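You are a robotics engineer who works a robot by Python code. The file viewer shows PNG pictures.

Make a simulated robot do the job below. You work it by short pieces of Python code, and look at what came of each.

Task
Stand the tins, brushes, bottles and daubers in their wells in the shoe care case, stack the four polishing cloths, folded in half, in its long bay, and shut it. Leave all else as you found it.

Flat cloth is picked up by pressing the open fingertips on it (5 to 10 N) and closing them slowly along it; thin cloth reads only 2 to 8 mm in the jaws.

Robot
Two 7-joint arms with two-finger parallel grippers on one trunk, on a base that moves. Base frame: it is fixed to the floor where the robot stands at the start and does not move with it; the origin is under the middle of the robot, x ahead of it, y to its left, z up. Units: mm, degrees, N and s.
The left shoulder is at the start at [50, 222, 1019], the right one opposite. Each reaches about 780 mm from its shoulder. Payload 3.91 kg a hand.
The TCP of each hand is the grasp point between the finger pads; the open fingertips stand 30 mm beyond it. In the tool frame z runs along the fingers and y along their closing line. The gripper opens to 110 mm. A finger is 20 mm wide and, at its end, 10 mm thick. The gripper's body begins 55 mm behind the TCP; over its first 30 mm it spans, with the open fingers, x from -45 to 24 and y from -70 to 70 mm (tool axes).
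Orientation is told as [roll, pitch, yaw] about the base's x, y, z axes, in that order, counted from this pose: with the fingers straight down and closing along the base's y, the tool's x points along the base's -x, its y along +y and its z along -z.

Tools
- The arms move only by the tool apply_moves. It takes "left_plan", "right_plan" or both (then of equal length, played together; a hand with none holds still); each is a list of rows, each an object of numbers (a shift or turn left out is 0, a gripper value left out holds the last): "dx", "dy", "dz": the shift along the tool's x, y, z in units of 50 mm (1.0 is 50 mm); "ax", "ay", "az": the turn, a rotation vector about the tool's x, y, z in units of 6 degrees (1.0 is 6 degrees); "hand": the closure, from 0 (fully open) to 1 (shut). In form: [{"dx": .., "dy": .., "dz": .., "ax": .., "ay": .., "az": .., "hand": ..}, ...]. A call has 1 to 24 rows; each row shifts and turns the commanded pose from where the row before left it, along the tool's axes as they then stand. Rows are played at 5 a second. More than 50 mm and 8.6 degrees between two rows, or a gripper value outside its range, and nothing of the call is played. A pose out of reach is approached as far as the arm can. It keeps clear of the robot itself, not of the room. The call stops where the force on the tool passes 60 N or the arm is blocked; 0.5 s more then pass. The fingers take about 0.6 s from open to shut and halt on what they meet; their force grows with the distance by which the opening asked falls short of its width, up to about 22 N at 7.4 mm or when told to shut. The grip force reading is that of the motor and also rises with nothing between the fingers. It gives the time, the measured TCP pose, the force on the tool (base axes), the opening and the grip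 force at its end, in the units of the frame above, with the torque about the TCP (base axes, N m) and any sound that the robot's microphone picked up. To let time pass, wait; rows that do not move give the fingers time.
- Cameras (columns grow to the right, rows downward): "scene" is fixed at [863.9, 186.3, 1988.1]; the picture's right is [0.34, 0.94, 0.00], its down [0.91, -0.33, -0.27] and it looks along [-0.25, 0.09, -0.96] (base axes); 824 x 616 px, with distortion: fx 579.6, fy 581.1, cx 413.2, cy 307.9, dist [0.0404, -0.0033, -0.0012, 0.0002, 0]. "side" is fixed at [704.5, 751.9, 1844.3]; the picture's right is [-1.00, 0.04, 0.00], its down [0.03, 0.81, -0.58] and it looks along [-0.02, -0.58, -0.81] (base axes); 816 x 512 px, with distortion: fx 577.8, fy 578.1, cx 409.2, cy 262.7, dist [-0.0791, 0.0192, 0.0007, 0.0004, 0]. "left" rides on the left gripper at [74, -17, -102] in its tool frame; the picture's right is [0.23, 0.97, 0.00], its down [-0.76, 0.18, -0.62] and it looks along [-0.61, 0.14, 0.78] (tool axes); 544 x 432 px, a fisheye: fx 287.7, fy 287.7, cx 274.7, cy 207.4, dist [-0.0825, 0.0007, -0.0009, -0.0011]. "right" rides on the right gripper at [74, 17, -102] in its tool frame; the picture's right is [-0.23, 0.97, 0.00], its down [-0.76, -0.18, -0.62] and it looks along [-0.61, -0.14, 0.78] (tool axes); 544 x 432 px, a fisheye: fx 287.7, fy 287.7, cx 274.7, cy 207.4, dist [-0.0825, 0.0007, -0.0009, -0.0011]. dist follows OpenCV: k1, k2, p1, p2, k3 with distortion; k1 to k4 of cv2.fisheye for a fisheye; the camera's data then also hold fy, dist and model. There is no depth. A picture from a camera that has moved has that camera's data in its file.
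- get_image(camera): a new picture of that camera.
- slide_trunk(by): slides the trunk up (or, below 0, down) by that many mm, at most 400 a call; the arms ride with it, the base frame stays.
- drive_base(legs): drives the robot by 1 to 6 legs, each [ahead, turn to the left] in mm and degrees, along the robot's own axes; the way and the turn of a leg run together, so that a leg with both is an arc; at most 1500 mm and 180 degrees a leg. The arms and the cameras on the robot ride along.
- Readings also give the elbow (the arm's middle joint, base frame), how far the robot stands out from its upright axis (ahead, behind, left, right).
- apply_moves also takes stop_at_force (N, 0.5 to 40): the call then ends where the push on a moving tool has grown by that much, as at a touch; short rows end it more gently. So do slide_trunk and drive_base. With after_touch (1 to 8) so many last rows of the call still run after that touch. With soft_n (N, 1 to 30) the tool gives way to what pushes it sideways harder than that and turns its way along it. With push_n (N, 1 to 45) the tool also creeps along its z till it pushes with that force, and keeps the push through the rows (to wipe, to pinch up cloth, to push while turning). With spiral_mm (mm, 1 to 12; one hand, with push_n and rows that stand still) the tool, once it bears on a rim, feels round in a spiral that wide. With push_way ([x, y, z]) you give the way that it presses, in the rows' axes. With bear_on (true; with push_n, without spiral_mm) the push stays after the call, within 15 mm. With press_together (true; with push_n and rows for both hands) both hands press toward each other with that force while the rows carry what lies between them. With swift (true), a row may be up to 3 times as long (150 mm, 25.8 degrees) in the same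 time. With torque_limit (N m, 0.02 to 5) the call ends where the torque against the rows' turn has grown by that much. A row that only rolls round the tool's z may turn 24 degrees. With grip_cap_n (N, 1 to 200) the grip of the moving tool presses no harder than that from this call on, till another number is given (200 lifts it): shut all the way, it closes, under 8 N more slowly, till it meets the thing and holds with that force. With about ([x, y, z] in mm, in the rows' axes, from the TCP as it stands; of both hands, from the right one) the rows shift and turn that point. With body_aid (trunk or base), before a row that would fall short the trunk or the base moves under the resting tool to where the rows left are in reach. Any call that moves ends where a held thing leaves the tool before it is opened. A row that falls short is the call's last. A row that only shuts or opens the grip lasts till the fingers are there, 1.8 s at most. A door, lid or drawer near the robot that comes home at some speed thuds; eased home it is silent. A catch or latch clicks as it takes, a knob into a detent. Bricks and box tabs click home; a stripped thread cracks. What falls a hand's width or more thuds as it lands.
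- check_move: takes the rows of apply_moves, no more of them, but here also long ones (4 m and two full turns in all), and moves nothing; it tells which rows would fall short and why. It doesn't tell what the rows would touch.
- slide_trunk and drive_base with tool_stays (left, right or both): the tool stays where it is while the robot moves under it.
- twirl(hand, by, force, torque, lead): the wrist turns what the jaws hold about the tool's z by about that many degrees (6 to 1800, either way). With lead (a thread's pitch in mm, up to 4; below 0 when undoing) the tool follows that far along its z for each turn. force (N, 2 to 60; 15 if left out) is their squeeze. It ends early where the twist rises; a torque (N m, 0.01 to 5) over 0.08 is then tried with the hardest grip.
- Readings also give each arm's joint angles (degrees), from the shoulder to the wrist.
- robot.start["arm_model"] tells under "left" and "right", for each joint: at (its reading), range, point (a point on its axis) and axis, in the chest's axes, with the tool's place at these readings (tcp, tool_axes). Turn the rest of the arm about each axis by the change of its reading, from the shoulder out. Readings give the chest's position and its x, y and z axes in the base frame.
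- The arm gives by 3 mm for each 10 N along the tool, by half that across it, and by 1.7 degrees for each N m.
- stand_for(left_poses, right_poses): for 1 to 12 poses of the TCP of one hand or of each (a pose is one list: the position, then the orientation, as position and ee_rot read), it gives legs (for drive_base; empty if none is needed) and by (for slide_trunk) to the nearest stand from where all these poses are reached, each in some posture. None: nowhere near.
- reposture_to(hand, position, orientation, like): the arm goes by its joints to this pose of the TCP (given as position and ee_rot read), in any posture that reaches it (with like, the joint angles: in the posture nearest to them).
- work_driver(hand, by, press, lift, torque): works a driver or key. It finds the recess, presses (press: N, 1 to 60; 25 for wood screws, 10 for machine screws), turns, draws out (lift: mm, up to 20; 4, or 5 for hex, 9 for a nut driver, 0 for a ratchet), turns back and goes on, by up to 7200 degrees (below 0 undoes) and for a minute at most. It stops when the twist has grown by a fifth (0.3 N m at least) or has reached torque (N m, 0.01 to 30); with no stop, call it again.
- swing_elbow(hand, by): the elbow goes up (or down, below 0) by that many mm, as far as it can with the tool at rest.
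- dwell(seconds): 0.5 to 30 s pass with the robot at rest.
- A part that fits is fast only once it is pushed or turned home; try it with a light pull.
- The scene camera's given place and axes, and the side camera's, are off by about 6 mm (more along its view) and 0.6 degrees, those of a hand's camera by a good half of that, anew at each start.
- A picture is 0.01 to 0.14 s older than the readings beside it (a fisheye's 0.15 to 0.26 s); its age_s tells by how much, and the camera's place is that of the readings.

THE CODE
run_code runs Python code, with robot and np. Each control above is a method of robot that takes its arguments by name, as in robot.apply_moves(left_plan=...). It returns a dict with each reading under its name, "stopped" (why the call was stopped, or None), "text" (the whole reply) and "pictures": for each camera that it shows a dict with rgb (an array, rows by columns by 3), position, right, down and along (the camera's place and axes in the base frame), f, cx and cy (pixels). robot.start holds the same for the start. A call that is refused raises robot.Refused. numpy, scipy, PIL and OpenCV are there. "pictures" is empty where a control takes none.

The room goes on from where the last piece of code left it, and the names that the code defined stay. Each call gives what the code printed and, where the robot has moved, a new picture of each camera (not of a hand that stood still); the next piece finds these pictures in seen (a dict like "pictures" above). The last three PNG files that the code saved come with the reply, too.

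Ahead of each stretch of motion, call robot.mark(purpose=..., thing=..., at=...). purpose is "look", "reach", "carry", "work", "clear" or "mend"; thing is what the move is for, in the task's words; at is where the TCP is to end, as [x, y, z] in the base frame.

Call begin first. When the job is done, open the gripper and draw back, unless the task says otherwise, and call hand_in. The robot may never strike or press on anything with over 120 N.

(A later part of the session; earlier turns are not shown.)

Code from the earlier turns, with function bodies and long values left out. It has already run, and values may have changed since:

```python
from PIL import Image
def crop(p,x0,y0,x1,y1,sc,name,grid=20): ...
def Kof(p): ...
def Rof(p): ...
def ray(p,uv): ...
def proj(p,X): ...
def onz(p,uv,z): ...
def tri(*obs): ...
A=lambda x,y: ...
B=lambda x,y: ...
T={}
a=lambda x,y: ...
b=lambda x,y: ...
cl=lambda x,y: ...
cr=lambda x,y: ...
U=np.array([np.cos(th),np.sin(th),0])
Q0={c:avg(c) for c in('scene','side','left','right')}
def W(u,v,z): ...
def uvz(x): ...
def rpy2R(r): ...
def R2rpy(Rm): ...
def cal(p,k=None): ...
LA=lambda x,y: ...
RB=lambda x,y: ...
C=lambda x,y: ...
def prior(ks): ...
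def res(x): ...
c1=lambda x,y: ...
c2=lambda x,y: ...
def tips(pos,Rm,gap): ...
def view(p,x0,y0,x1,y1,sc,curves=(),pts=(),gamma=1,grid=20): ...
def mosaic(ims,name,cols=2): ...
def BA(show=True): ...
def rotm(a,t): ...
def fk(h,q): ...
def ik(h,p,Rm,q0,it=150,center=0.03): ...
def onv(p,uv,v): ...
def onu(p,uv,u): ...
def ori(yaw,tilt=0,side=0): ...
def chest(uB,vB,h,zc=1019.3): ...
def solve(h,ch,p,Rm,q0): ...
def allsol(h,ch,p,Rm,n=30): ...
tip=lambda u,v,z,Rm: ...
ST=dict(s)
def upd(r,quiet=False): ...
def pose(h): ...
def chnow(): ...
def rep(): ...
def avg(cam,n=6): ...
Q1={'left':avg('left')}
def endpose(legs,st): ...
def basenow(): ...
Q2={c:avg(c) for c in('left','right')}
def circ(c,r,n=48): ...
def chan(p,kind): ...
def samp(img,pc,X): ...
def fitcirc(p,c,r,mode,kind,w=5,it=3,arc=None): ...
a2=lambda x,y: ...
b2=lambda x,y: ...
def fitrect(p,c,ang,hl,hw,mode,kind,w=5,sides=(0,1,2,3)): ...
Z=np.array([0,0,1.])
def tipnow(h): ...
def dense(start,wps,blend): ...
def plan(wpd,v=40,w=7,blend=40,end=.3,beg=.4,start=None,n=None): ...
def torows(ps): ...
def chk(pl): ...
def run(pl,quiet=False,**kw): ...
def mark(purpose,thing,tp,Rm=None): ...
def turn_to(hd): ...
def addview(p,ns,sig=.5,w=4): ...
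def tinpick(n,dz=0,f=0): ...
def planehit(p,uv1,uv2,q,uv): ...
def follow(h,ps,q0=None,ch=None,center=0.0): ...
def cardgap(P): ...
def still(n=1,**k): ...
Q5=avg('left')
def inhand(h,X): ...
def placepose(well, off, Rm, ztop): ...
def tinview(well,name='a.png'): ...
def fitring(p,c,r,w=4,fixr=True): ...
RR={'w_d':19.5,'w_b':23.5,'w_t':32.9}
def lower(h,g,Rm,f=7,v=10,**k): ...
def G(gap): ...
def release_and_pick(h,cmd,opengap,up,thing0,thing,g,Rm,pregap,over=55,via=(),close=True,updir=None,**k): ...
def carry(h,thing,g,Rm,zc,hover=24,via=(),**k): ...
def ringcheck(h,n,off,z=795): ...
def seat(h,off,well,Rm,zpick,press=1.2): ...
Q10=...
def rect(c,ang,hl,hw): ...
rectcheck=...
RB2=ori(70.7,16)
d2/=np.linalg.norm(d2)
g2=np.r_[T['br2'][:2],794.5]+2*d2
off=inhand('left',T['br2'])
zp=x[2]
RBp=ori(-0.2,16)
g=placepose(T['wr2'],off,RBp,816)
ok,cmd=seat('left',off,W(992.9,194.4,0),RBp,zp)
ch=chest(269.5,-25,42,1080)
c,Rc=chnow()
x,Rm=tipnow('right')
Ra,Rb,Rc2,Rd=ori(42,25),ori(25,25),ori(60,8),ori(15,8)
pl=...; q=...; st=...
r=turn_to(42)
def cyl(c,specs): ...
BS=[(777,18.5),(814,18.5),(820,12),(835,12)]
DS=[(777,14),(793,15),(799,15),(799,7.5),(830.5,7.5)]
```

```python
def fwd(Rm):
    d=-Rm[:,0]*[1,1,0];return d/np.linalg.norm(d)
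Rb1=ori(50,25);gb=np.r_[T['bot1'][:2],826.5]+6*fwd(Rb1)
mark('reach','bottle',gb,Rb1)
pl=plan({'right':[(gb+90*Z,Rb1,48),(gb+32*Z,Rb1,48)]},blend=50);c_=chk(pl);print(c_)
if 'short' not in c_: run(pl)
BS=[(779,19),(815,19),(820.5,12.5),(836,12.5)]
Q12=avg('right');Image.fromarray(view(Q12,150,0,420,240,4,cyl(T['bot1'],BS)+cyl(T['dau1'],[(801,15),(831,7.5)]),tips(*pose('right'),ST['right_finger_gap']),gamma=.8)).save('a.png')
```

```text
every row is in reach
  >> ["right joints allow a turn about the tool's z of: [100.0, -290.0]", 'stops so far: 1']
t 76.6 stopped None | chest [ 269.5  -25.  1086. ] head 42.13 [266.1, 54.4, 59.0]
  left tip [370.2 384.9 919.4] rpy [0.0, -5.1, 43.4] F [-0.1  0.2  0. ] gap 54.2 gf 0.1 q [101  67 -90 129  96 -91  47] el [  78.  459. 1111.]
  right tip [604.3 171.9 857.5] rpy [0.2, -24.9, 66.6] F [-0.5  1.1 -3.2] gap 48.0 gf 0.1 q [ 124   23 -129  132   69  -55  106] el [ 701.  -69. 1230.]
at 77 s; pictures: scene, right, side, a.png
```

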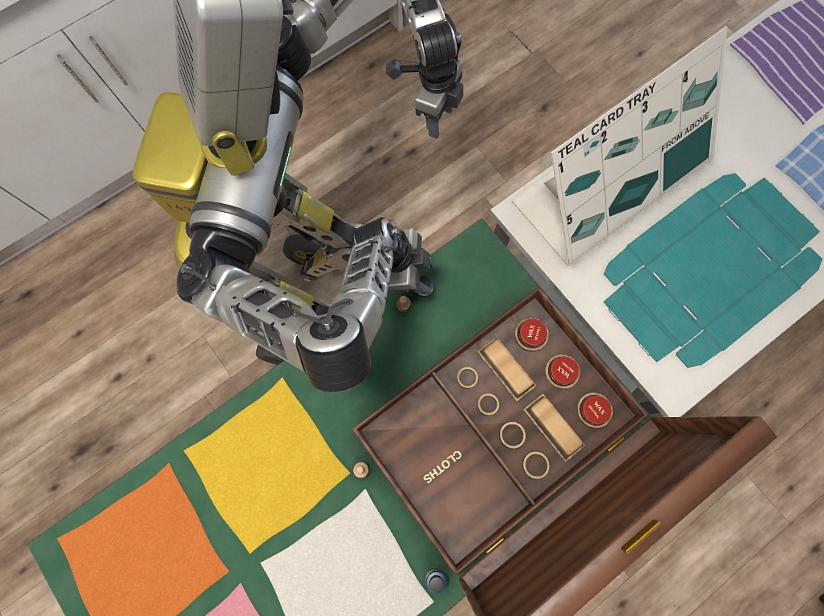

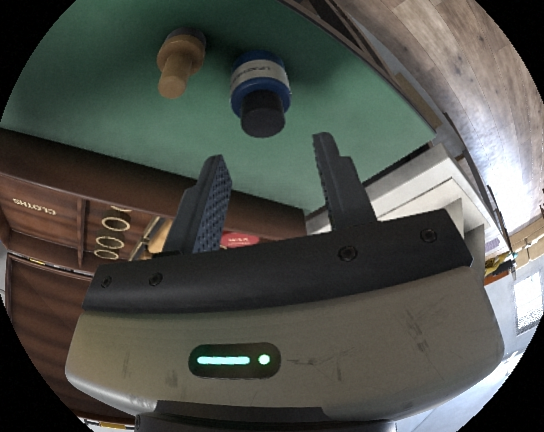

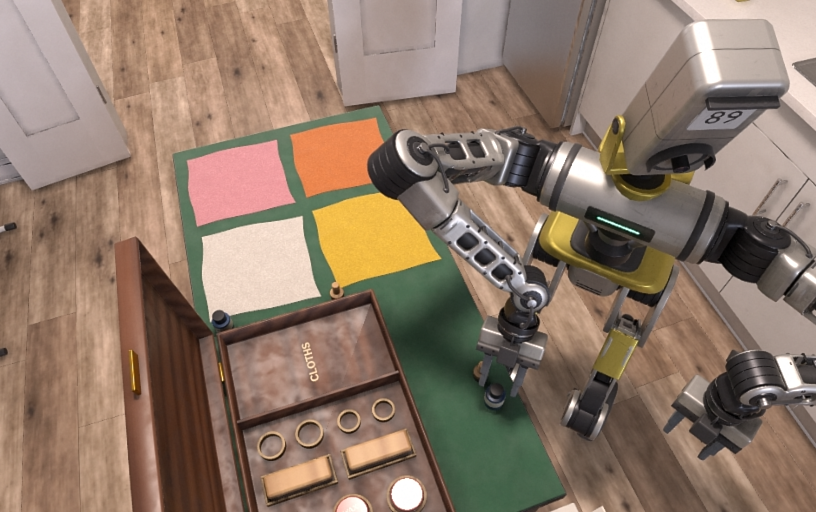

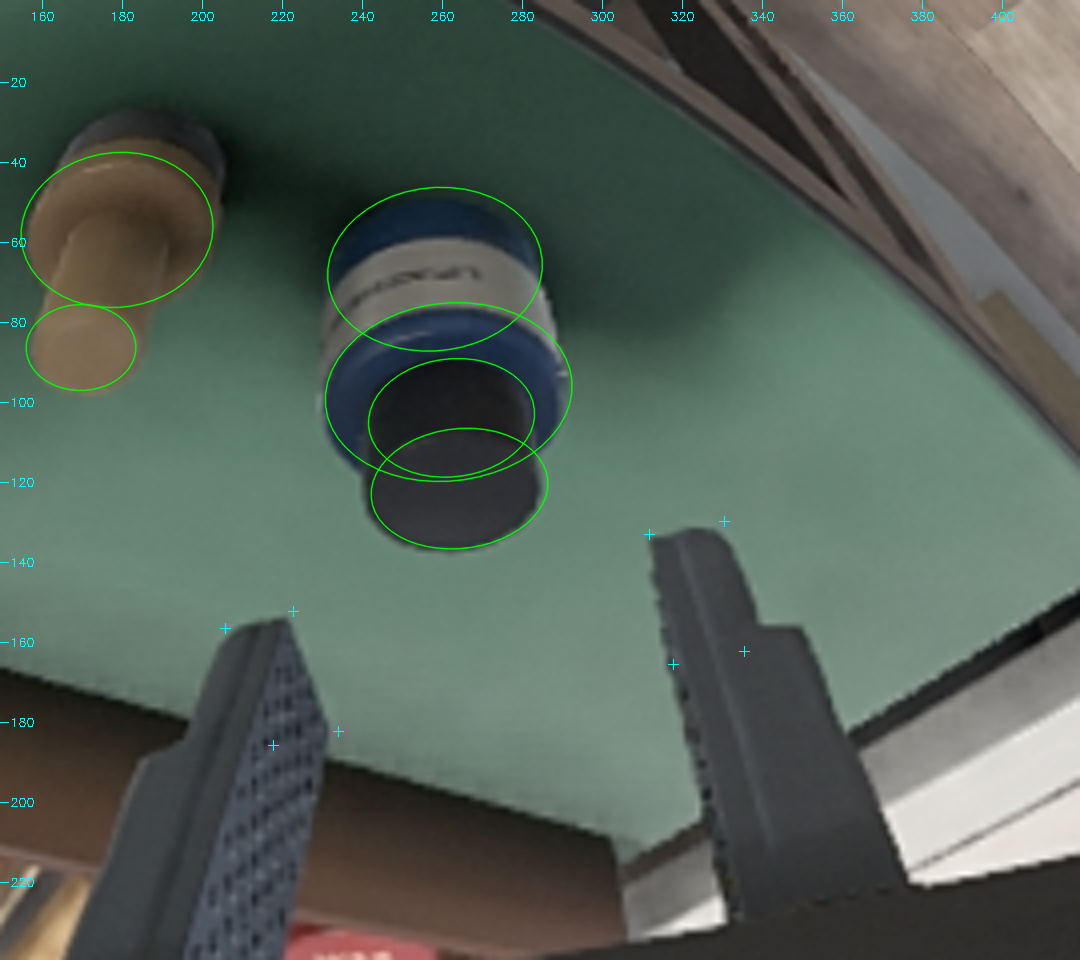

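```python
pl=plan({'right':[(gb,Rb1)]},v=22);pl['right']+=still(1,hand=1.);run(pl)
off=inhand('right',np.r_[T['bot1'][:2],836]);print(off);off[1]=0;zp=tipnow('right')[0][2]
Rbp=ori(22,25);g=placepose(T['w_b2'],off,Rbp,844)
def botview(n,off,specs,ztop):
    p,X,f=ringcheck('right',n,off,795)
    Image.fromarray(view(p,170,20,370,220,5,cyl(X,[(z-ztop+X[2],r_) for z,r_ in specs])+[circ(np.r_[X[:2],795],RR[n[:3]])],gamma=.7)).save('a.png');return p,X,f
if 21<ST['right_finger_gap']<28:
    carry('right','bottle',g,Rbp,895,hover=26);p,X,f=botview('w_b2',off,BS,836)
```

```text
>> ["right joints allow a turn about the tool's z of: [110.0, -300.0]", 'stops so far: 1']
t 78.4 stopped None | chest [ 269.6  -25.  1086. ] head 42.13 [266.1, 54.4, 59.0]
  left tip [370.1 384.9 919.4] rpy [0.0, -5.0, 43.4] F [ 0.2  0.6 -0.4] gap 54.2 gf 0.1 q [101  67 -90 129  96 -91  47] el [  78.  459. 1111.]
  right tip [604.2 171.3 826.7] rpy [-0.3, -25.0, 67.3] F [ 0.7  2.  -3.4] gap 24.6 gf 22.3 q [ 116   23 -129  131   61  -58  109] el [ 715.  -59. 1196.]
[  1.4   0.1 -10.9]
  >> ["right joints allow a turn about the tool's z of: [140.0, -200.0]", 'stops so far: 1']
t 81.8 stopped None | chest [ 269.6  -25.  1085.1] head 42.13 [266.1, 54.4, 59.0]
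  left tip [370.2 384.9 919.5] rpy [0.0, -5.1, 43.4] F [ 0.6  0.6 -0.4] gap 54.2 gf 0.1 q [101  67 -90 129  96 -91  47] el [  78.  459. 1111.]
  right tip [1032.   121.2  860.2] rpy [0.1, -25.0, 39.1] F [ 0.6  0.2 -4.2] gap 24.6 gf 21.8 q [  99   38 -118   50   96  -56   34] el [ 750. -119. 1114.]
held [1026.6  118.9  869.5] well [1025.9  118.7  797.5] seen (array([1027.9,  118.6,  795. ]), array([0.4, 0.1]))
at 82 s; pictures: scene, right, side, a.png
```

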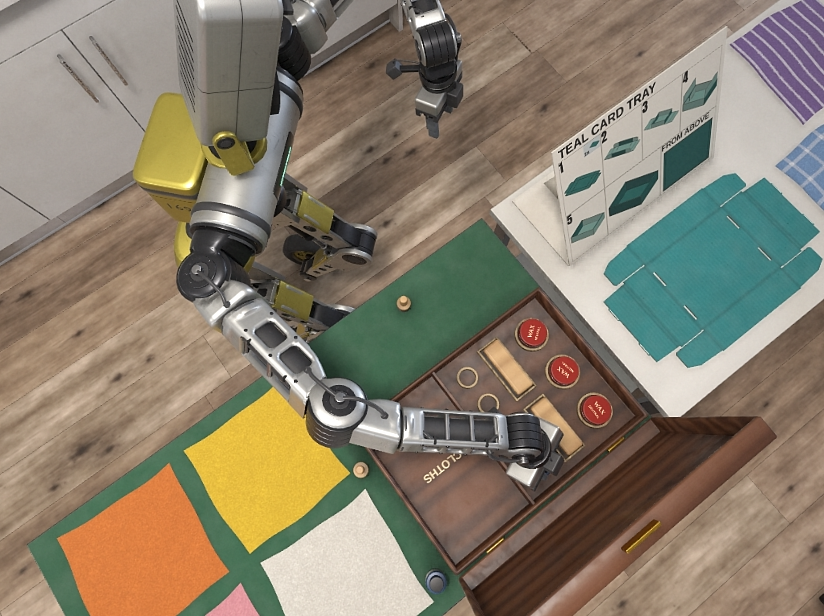

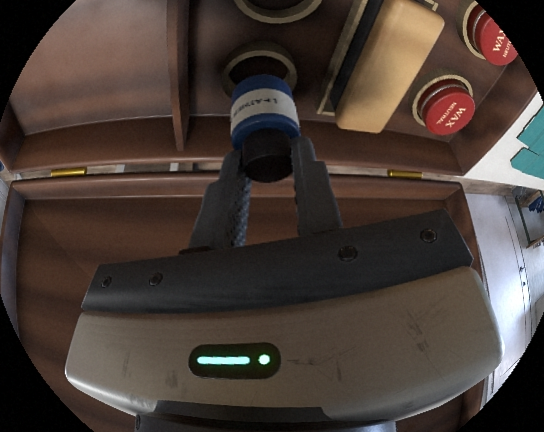

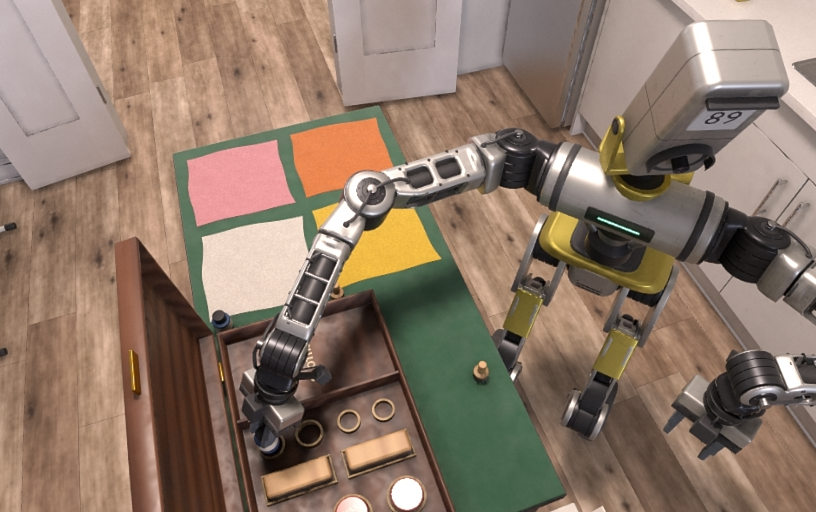

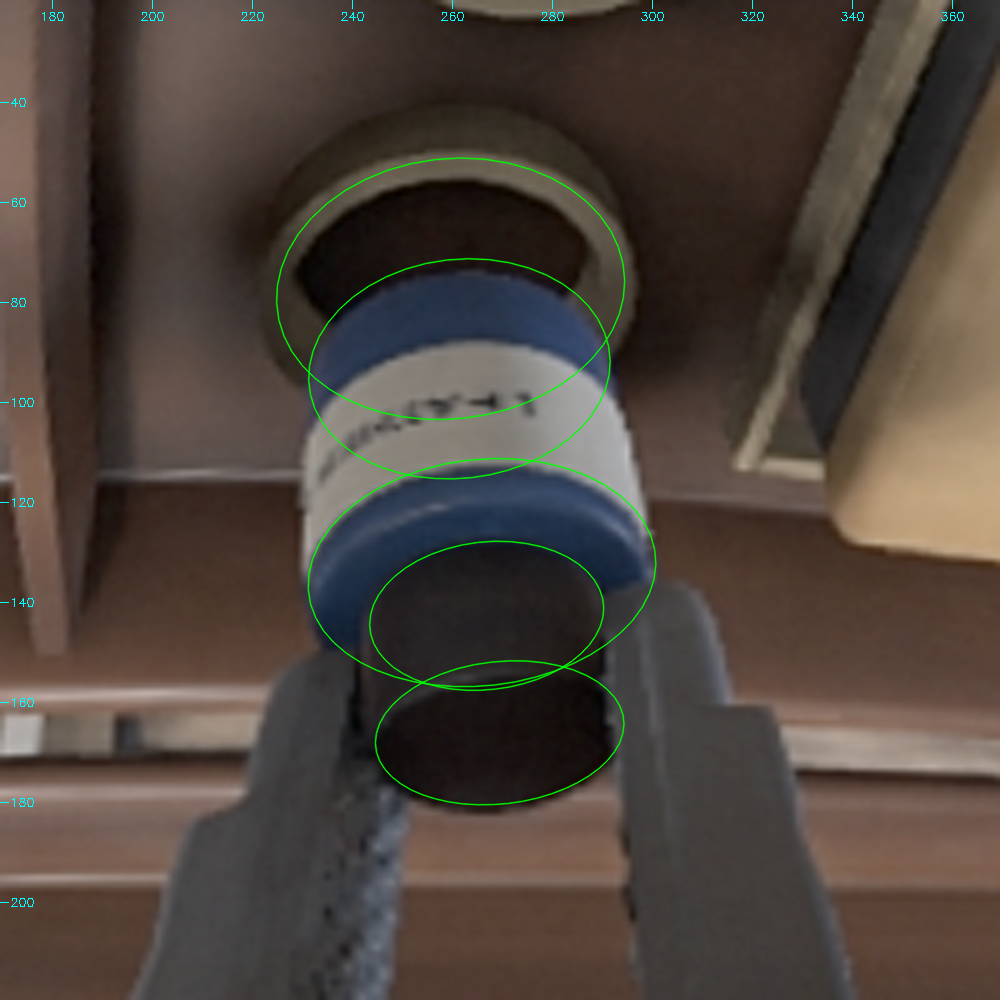

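```python
ok,cmd=seat('right',off,W(1026.5,118.7,0),Rbp,zp)
if ok:
    Rb2=ori(45,25);gb=np.r_[T['bot2'][:2],826.5]+6*fwd(Rb2)
    pl=release_and_pick('right',cmd,42,42,'bottle','bottle',gb+28*Z,Rb2,42,over=22,close=False,updir=np.array(Z-.35*U),via=[(W(1005,-90,880),ori(38,25),42)])
    Q13=avg('right');Image.fromarray(view(Q13,150,0,420,240,4,cyl(T['bot2'],BS),gamma=.8)).save('a.png')
```

```text
>> ['left_mean force: [0.46, 0.73, -0.46]', 'right_mean force: [0.84, 0.63, -2.25]', "right joints allow a turn about the tool's z of: [140.0, -200.0]", 'stops so far: 1']
t 83.7 stopped None | chest [ 269.4  -25.1 1085.1] head 42.13 [266.1, 54.4, 59.0]
  left tip [370.1 385.  919.4] rpy [0.0, -5.1, 43.4] F [ 0.6  0.6 -0.5] gap 54.2 gf 0.1 q [101  67 -90 129  96 -91  47] el [  78.  459. 1111.]
  right tip [1031.3  121.3  834.4] rpy [0.1, -25.1, 39.1] F [ 1.1  0.5 -2. ] gap 24.6 gf 21.9 q [  96   38 -118   50   95  -54   34] el [ 751. -117. 1101.]
seated 7.7
  >> ['left_mean force: [0.47, 0.76, -0.47]', 'right_mean force: [0.54, 0.7, -2.59]', "right joints allow a turn about the tool's z of: [140.0, -200.0]", 'stops so far: 1']
  >> ["right joints allow a turn about the tool's z of: [210.0, -130.0]", 'stops so far: 1']
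t 86.8 stopped None | chest [ 269.7  -25.  1085.6] head 42.13 [266.1, 54.4, 59.0]
  left tip [369.9 384.3 919.2] rpy [0.0, -5.0, 43.4] F [-0.1  0.4  0.1] gap 54.2 gf 0.0 q [101  67 -90 130  96 -91  47] el [  78.  459. 1111.]
  right tip [1072.4 -161.7  854.3] rpy [0.1, -25.0, 62.1] F [ 0.4  1.2 -1.3] gap 42.5 gf 0.1 q [  99   70 -116   45  119  -60  -36] el [ 727. -281. 1096.]
at 87 s; pictures: scene, right, side, a.png
```

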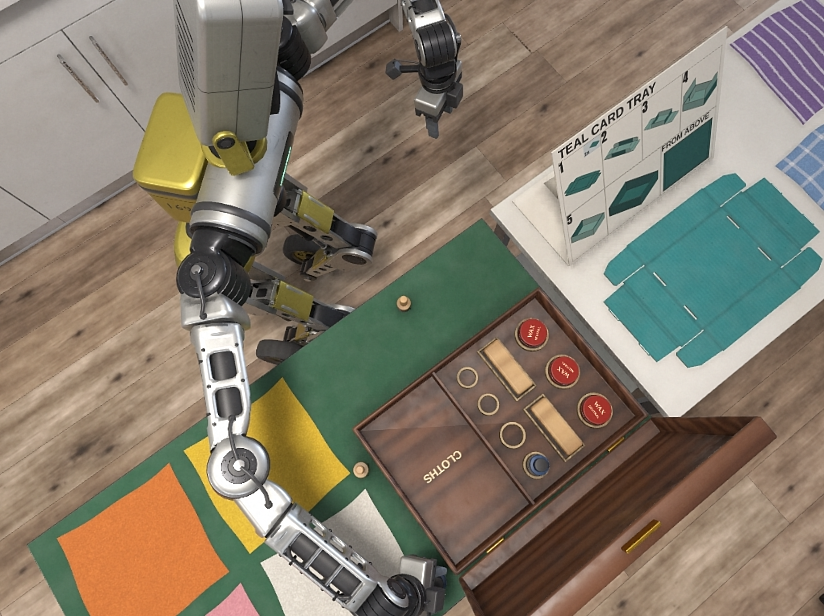

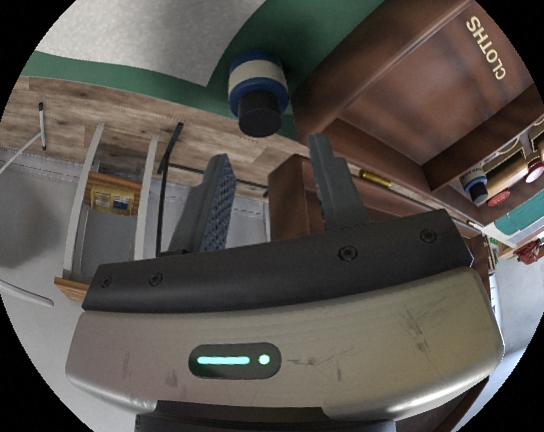

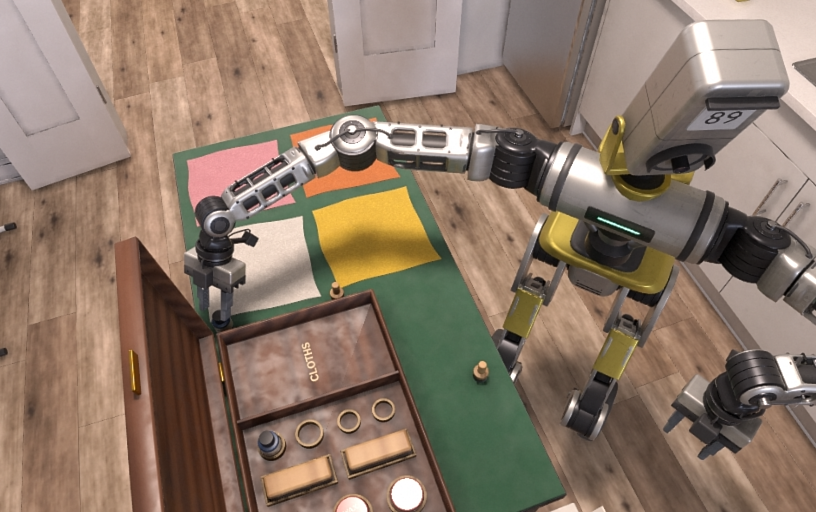

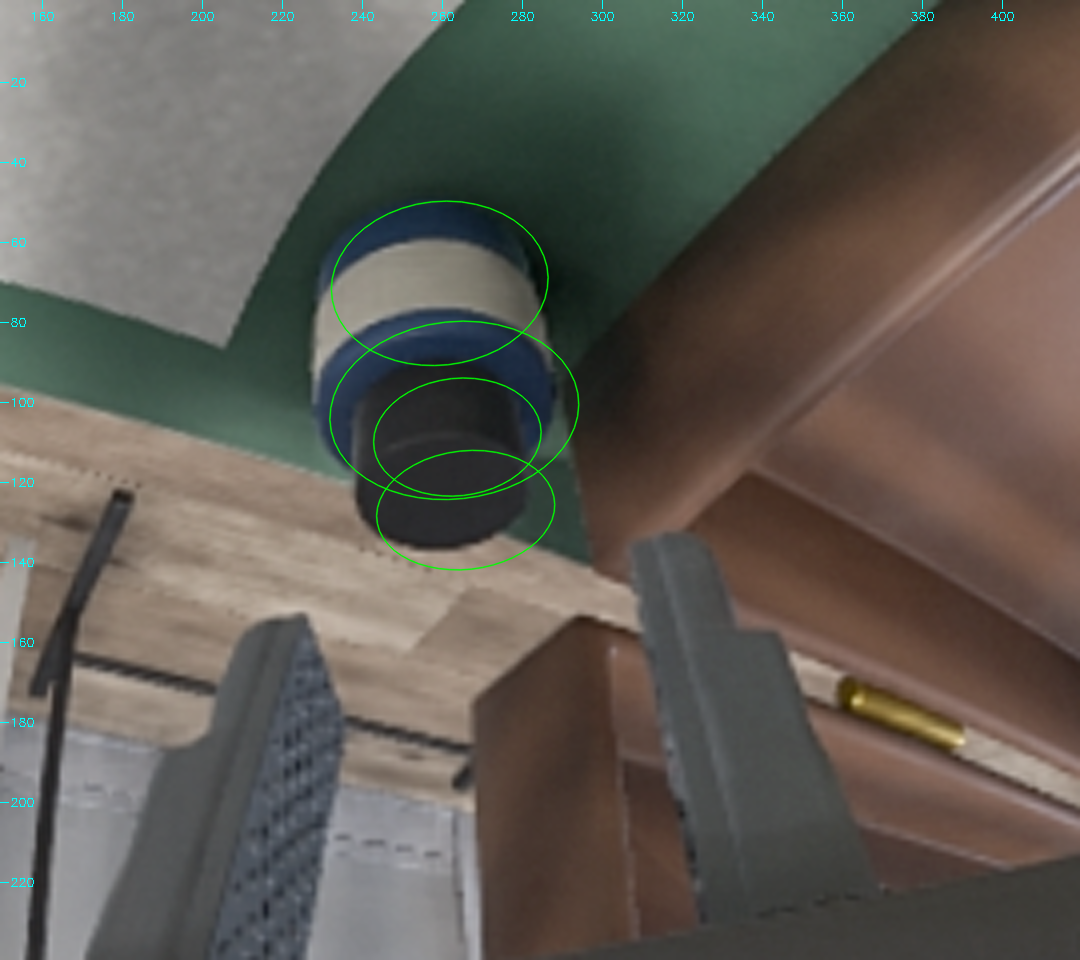

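```python
pc=cal(Q13);pc1=cal(Q12)
print('b1 top',uvz(onz(pc1,(263.0,122.3),836)),uvz(T['bot1']))
print('b2 top',uvz(onz(pc,(259.7,122.3),836)),uvz(T['bot2']))
for p,c in((Q12,T['bot1']),(Q13,onz(pc,(259.7,122.3),836))):
    a0=50 if p is Q12 else 45
    f=fitcirc(p,np.r_[c[:2],836],12.5,'rise','lum',w=3,arc=(a0-85,a0+85));print('cap',uvz(f[0]),np.round(f[1:],2))
    f=fitcirc(p,np.r_[c[:2],814],19,'rise','r',w=3,arc=(a0+110,a0+250));print('label',uvz(f[0]),np.round(f[1:],2))
mosaic([view(Q0['scene'],420,565,455,600,14,cyl(T['bot2'],BS)),view(Q0['side'],205,303,240,338,14,cyl(T['bot2'],BS)),view(Q2['right'],248,195,283,230,14,cyl(T['bot2'],BS)),view(Q13,200,30,320,150,4,cyl(onz(pc,(259.7,122.3),836),BS))],'a.png')
```

```text
b1 top [600.7 166.2 836. ] [600.3 166.8 834.4]
b2 top [1066.5 -170.7  836. ] [1068.8 -165.3  834.2]
cap [601.5 166.6 836. ] [12.4  1.   0. ]
label [601.8 167.  814. ] [18.7  1.   0. ]
cap [1067.2 -169.9  836. ] [11.8  0.7  0.2]
label [1067.7 -169.4  814. ] [17.8  1.   0. ]
at 87 s; pictures: a.png
```

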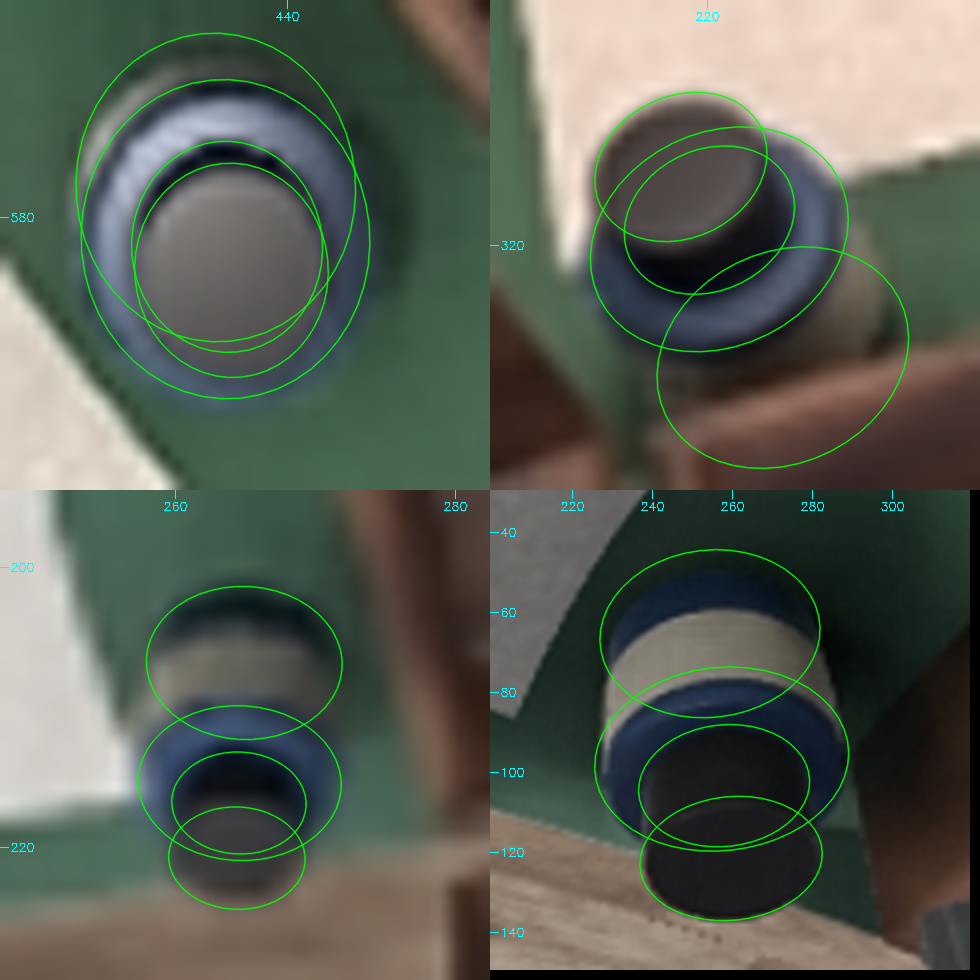

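```python
X,e=tri((pc,(259.7,122.3)),(cal(Q0['scene']),(435.9,584.5)),(cal(Q0['side']),(218.0,315.2)));print(uvz(X),e)
for z in(836,834,832,830):
    c=onz(pc,(259.7,122.3),z)
    f=fitcirc(Q13,c,12.5,'rise','lum',w=3,arc=(-40,130));f2=fitcirc(Q13,c-22*Z,19,'rise','r',w=3,arc=(155,295));print(z,uvz(c),uvz(f[0]),round(f[1],1),uvz(f2[0]),round(f2[1],1))
Sn=avg('scene');Dn=avg('side')
mosaic([view(Dn,200,290,250,340,10),view(Dn,245,415,295,465,10),view(Q13,200,30,320,150,4,cyl(X,[(z-836+X[2],r_) for z,r_ in BS])),view(Q12,200,30,320,150,4)],'a.png')
```

```text
[1070.6 -167.1  830.5] [array([ 1.1, -0.4]), array([-0.2,  0.2]), array([-0.2,  0. ])]
836 [1066.5 -170.7  836. ] [1067.2 -169.9  836. ] 11.8 [1067.7 -169.4  814. ] 17.8
834 [1068.2 -169.5  834. ] [1069.  -168.7  834. ] 11.9 [1069.1 -168.4  812. ] 18.1
832 [1069.9 -168.4  832. ] [1070.7 -167.5  832. ] 12.2 [1070.6 -167.4  810. ] 18.4
830 [1071.6 -167.2  830. ] [1072.4 -166.3  830. ] 12.3 [1072.  -166.4  808. ] 18.7
at 87 s; pictures: a.png
```

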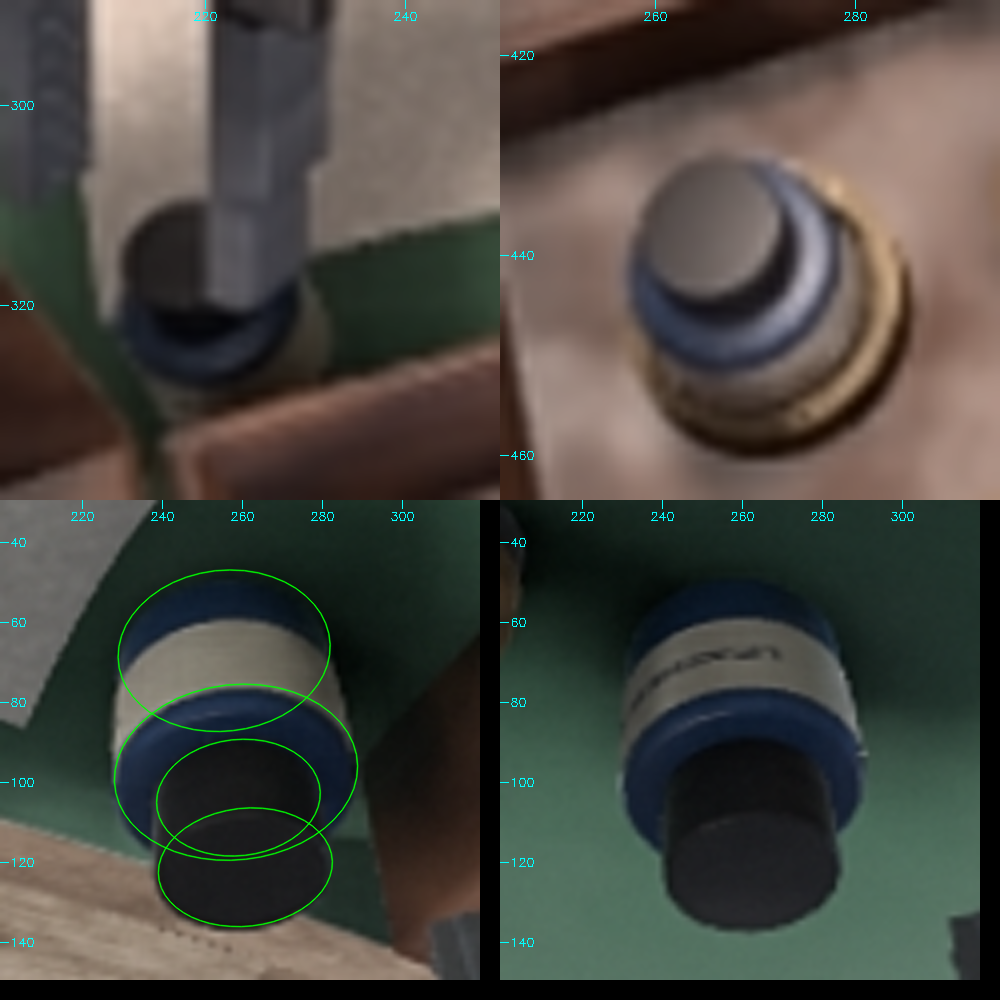

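```python
Image.fromarray(view(Q13,140,0,544,240,3.3,grid=20)).save('a.png')
mosaic([view(Q0['scene'],415,540,515,616,7),view(Q0['side'],195,300,335,400,5),view(Q0['scene'],410,435,480,495,9),view(Q2['right'],235,190,335,235,7)],'b.png')
```

```text
at 87 s; pictures: a.png, b.png
```

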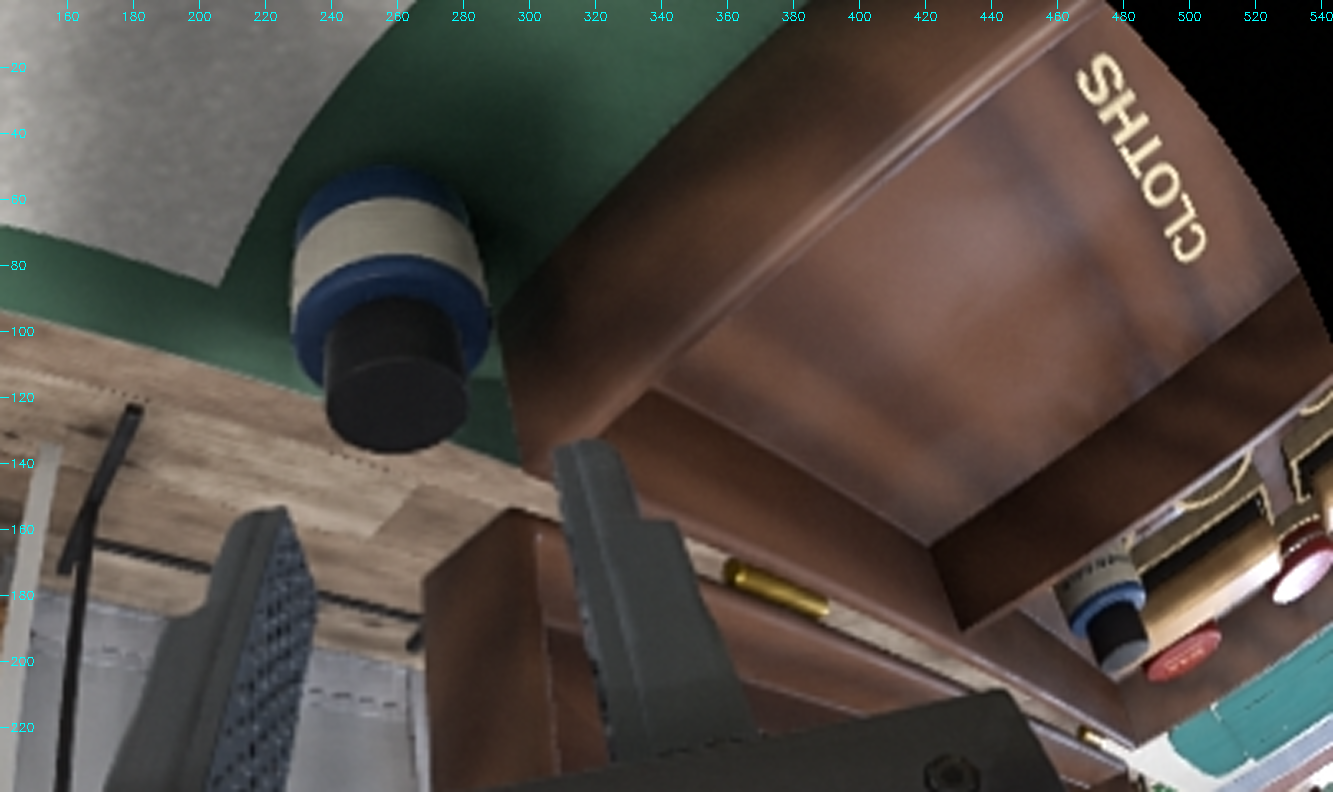

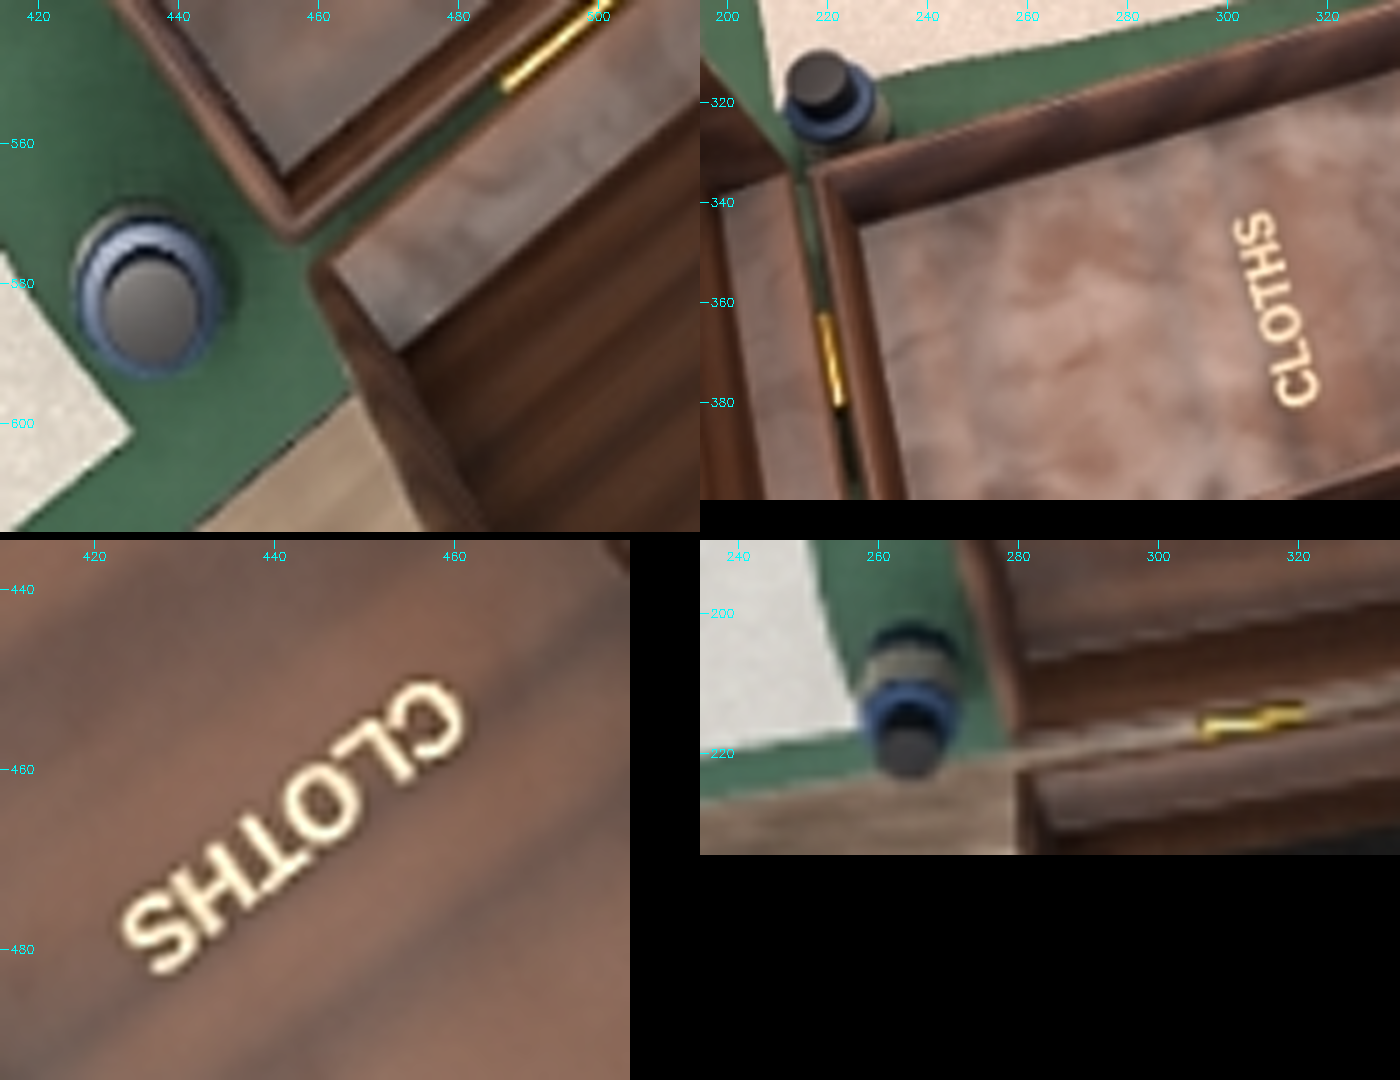

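```python
q13=lambda x,y:(140+x/3.3-.5,y/3.3-.5)
Sc,Dc=cal(Q0['scene']),cal(Q0['side'])
s1=lambda x,y:(415+x/7-.5,540+y/7-.5);s2=lambda x,y:(410+x/9-.5,435+(y-540)/9-.5);d1=lambda x,y:(195+(x-700)/5-.5,300+y/5-.5)
for n,a_,b_,c_ in(('cloth',q13(220,288),s1(136,432),d1(778,114)),('O',q13(1160,185),s2(322,803),d1(1284,325)),('hingeA',q13(730,571),s1(504,87),d1(822,314)),('floorcorner',q13(930,545),A(688,912),B(188,541))):
    X,e=tri((pc,a_),(Sc,b_),(Dc,c_));X2,_=tri((Sc,b_),(Dc,c_));X3,_=tri((pc,a_),(Sc,b_));print(n,uvz(X),e,uvz(X2),uvz(X3))
print('case foot',uvz(onv(pc,[q13(497,312),q13(800,5)],-126.5)))
print('rim',uvz(onv(pc,[q13(660,385),q13(1100,5)],-118.5)))
```

```text
cloth [1099.3 -191.9  776.2] [array([ 1. , -0.5]), array([-0.3, -0. ]), array([-0.4, -0. ])] [1099.  -191.5  776.4] [1100.  -192.   775.8]
O [917.6 -22.  780.7] [array([ 1.4, -0.6]), array([-0.2,  0.4]), array([-0.6,  0.7])] [916.6 -21.3 784.4] [918.2 -20.8 779.1]
hingeA [1085.2  -61.2  826.5] [array([1.3, 0.7]), array([-0.8,  1. ]), array([0.2, 0.8])] [1083.8  -59.1  833.5] [1086.1  -59.5  824.1]
floorcorner [1074.9   64.6  779.7] [array([-0. , -0.6]), array([ 0.3, -0.6]), array([-0.6, -0.5])] [1075.4   63.9  775. ] [1074.9   63.2  781.2]
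case foot [[1083.7 -126.5  768.1]
 [ 971.2 -126.5  766.6]]
rim [[1050.9 -118.5  819. ]
 [ 919.3 -118.5  816.3]]
at 87 s; pictures: none, as the robot has not moved
```

```python
print(ST['chest axes'])
B2=W(1070.7,-167.3,831.3);gb=np.r_[B2[:2],822.3]+6*fwd(Rb2)
mark('reach','bottle',gb,Rb2)
pl=plan({'right':[(gb,Rb2)]},v=18);pl['right']+=still(1,hand=1.);run(pl)
off=inhand('right',B2);print(off);off[1]=0;x,Ra=tipnow('right');zp=x[2]
Q14=avg('right');X=x+Ra@off
Image.fromarray(view(Q14,170,20,370,220,5,cyl(X,[(z-836+X[2],r_) for z,r_ in BS]),gamma=.7)).save('b.png')
Rbp=ori(25,25);g=placepose(T['w_b1']+.5*U,off,Rbp,844)
if 21<ST['right_finger_gap']<28:
    mark('carry','bottle',g,Rbp)
    pl=plan({'right':[(x+70*Z-12*U,Ra),(W(990,-110,897),ori(38,25)),(np.r_[g[:2],897],Rbp),(g+26*Z,Rbp)]},blend=25);c_=chk(pl);print(c_)
    if 'short' not in c_:
        run(pl);p,X,f=botview('w_b1',off,BS,836)
```

```text
[[0.5131, 0.8583, -0.0001], [-0.8583, 0.5131, 0.0001], [0.0002, 0.0001, 1.0]]
  >> ["right joints allow a turn about the tool's z of: [210.0, -130.0]", 'stops so far: 1']
t 88.4 stopped None | chest [ 269.5  -25.1 1085.6] head 42.13 [266.1, 54.4, 59.0]
  left tip [369.8 384.3 919.2] rpy [0.0, -5.0, 43.4] F [-0.1  0.2  0.1] gap 54.2 gf 0.1 q [101  67 -90 130  96 -91  47] el [  78.  459. 1111.]
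  right tip [1074.7 -162.7  822.1] rpy [0.1, -25.0, 61.6] F [ 0.7  0.4 -4.3] gap 35.1 gf 22.1 q [  93   69 -114   42  123  -56  -38] el [ 730. -273. 1083.]
[  1.6  -0.4 -10.9]
at 88 s; pictures: scene, right, side, b.png
```

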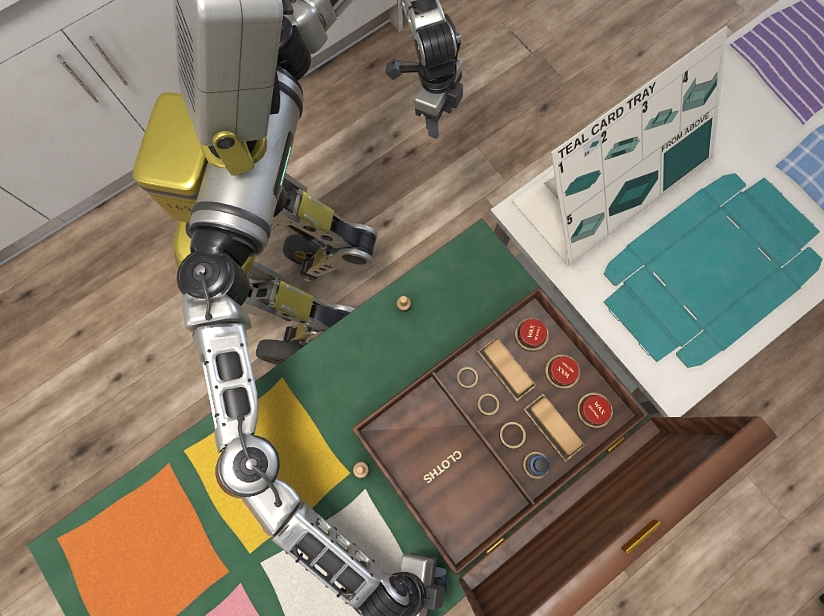

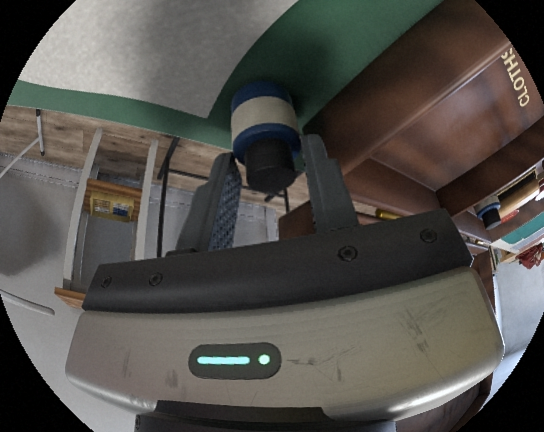

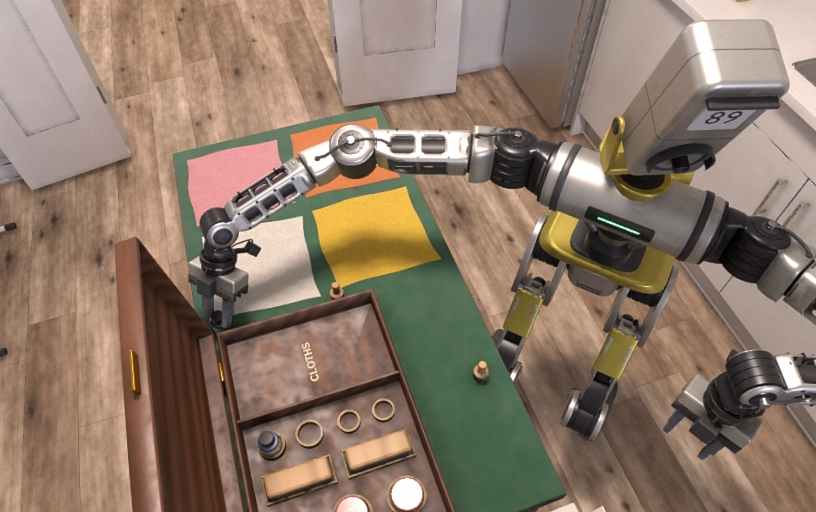

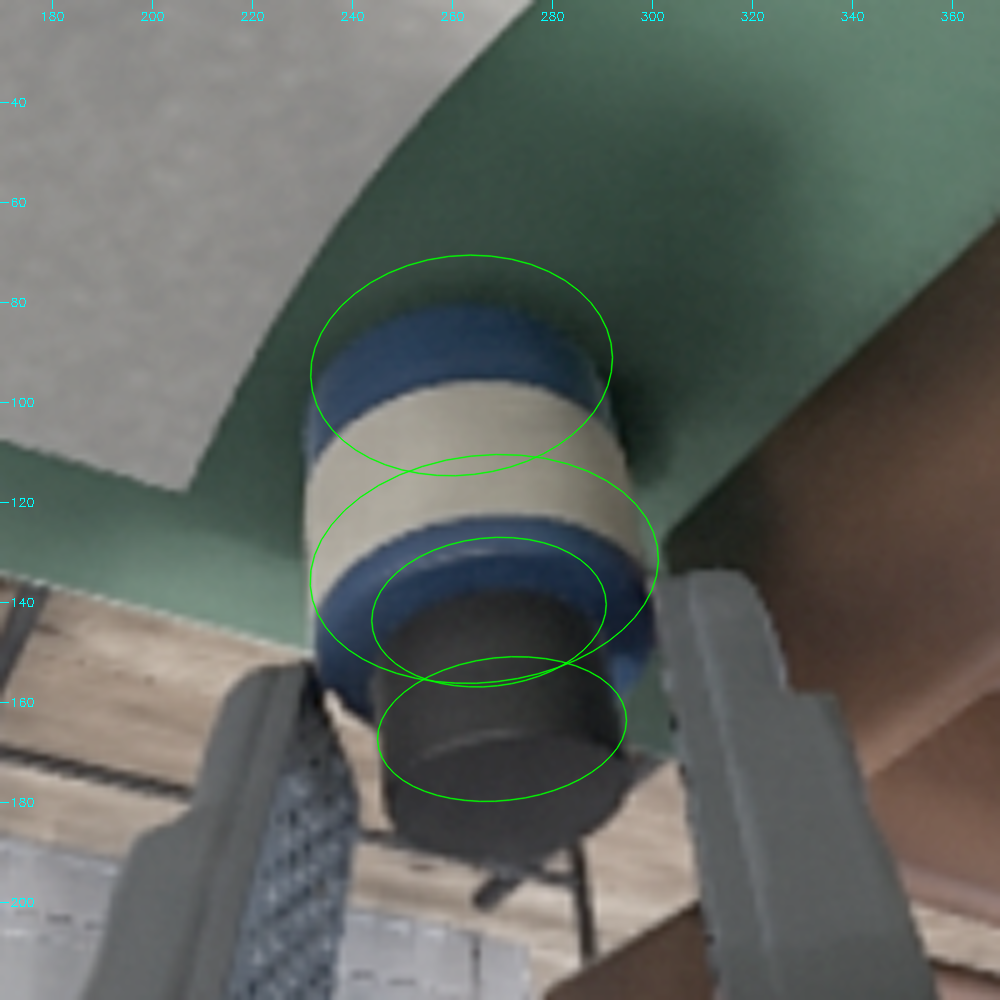

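```python
print(Q13['age_s'],Q14['age_s'])
pc=cal(Q14)
for z in(834,836):
    c=onz(pc,(270.3,177.5),z)
    f=fitcirc(Q14,c,12.5,'rise','lum',w=3,arc=(-20,110));f2=fitcirc(Q14,c-22*Z,19,'rise','r',w=3,arc=(155,295));print(z,uvz(c),uvz(f[0]),round(f[1],1),uvz(f2[0]),round(f2[1],1))
c=onz(pc,(270.3,177.5),836)
Dn=avg('side')
mosaic([view(Q14,200,50,330,210,5,cyl(c,BS),gamma=.7),view(Dn,195,285,245,345,12,cyl(T['bot2'],BS))],'a.png')
```

```text
0.245 0.262
834 [1075.8 -163.7  834. ] [1078.5 -161.8  834. ] 12.2 [1076.8 -162.8  812. ] 19.5
836 [1073.2 -165.5  836. ] [1075.9 -163.6  836. ] 11.8 [1074.8 -164.3  814. ] 19.1
at 88 s; pictures: a.png
```

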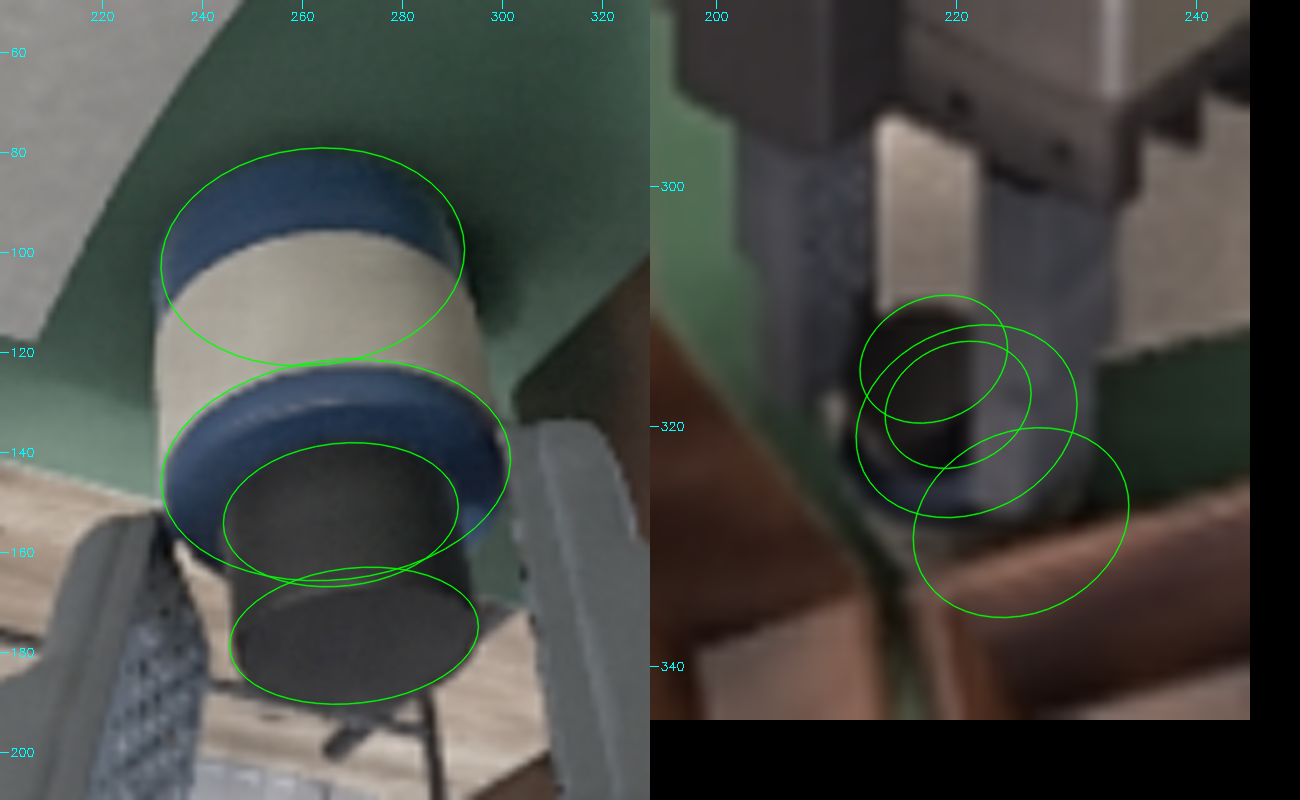

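```python
B2=W(1073.5,-165.0,835.5);gb=np.r_[B2[:2],826.3]+6*fwd(Rb2)
mark('mend','bottle',gb,Rb2)
pl=plan({'right':[(gb,Rb2)]},v=10,n=1);pl['right']=still(1,hand=G(42))+pl['right']+still(2);run(pl)
Q15=avg('right');pc=cal(Q15);Image.fromarray(view(Q15,200,50,330,210,6,cyl(B2,BS),gamma=.7)).save('a.png')
f=fitcirc(Q15,np.r_[B2[:2],836],12.5,'rise','lum',w=4,arc=(-20,110));f2=fitcirc(Q15,np.r_[B2[:2],814],19,'rise','r',w=4,arc=(155,295));print(uvz(f[0]),round(f[1],1),uvz(f2[0]),round(f2[1],1))
```

```text
>> ['left_mean force: [-0.2, 0.22, 0.13]', 'right_mean force: [0.73, -0.12, -3.39]', "right joints allow a turn about the tool's z of: [210.0, -130.0]", 'stops so far: 1']
t 89.8 stopped None | chest [ 269.6  -25.  1085.6] head 42.13 [266.1, 54.4, 59.0]
  left tip [369.8 384.3 919.2] rpy [0.0, -5.0, 43.4] F [-0.   0.2  0. ] gap 54.2 gf 0.1 q [101  67 -90 130  96 -91  47] el [  78.  459. 1111.]
  right tip [1077.9 -161.2  826.4] rpy [0.1, -25.0, 62.1] F [ 0.4 -0.2 -3.3] gap 42.1 gf 0.0 q [  92   68 -113   40  123  -57  -39] el [ 733. -268. 1083.]
[1073.7 -167.1  836. ] 12.7 [1074.1 -166.8  814. ] 19.3
at 90 s; pictures: scene, right, side, a.png
```

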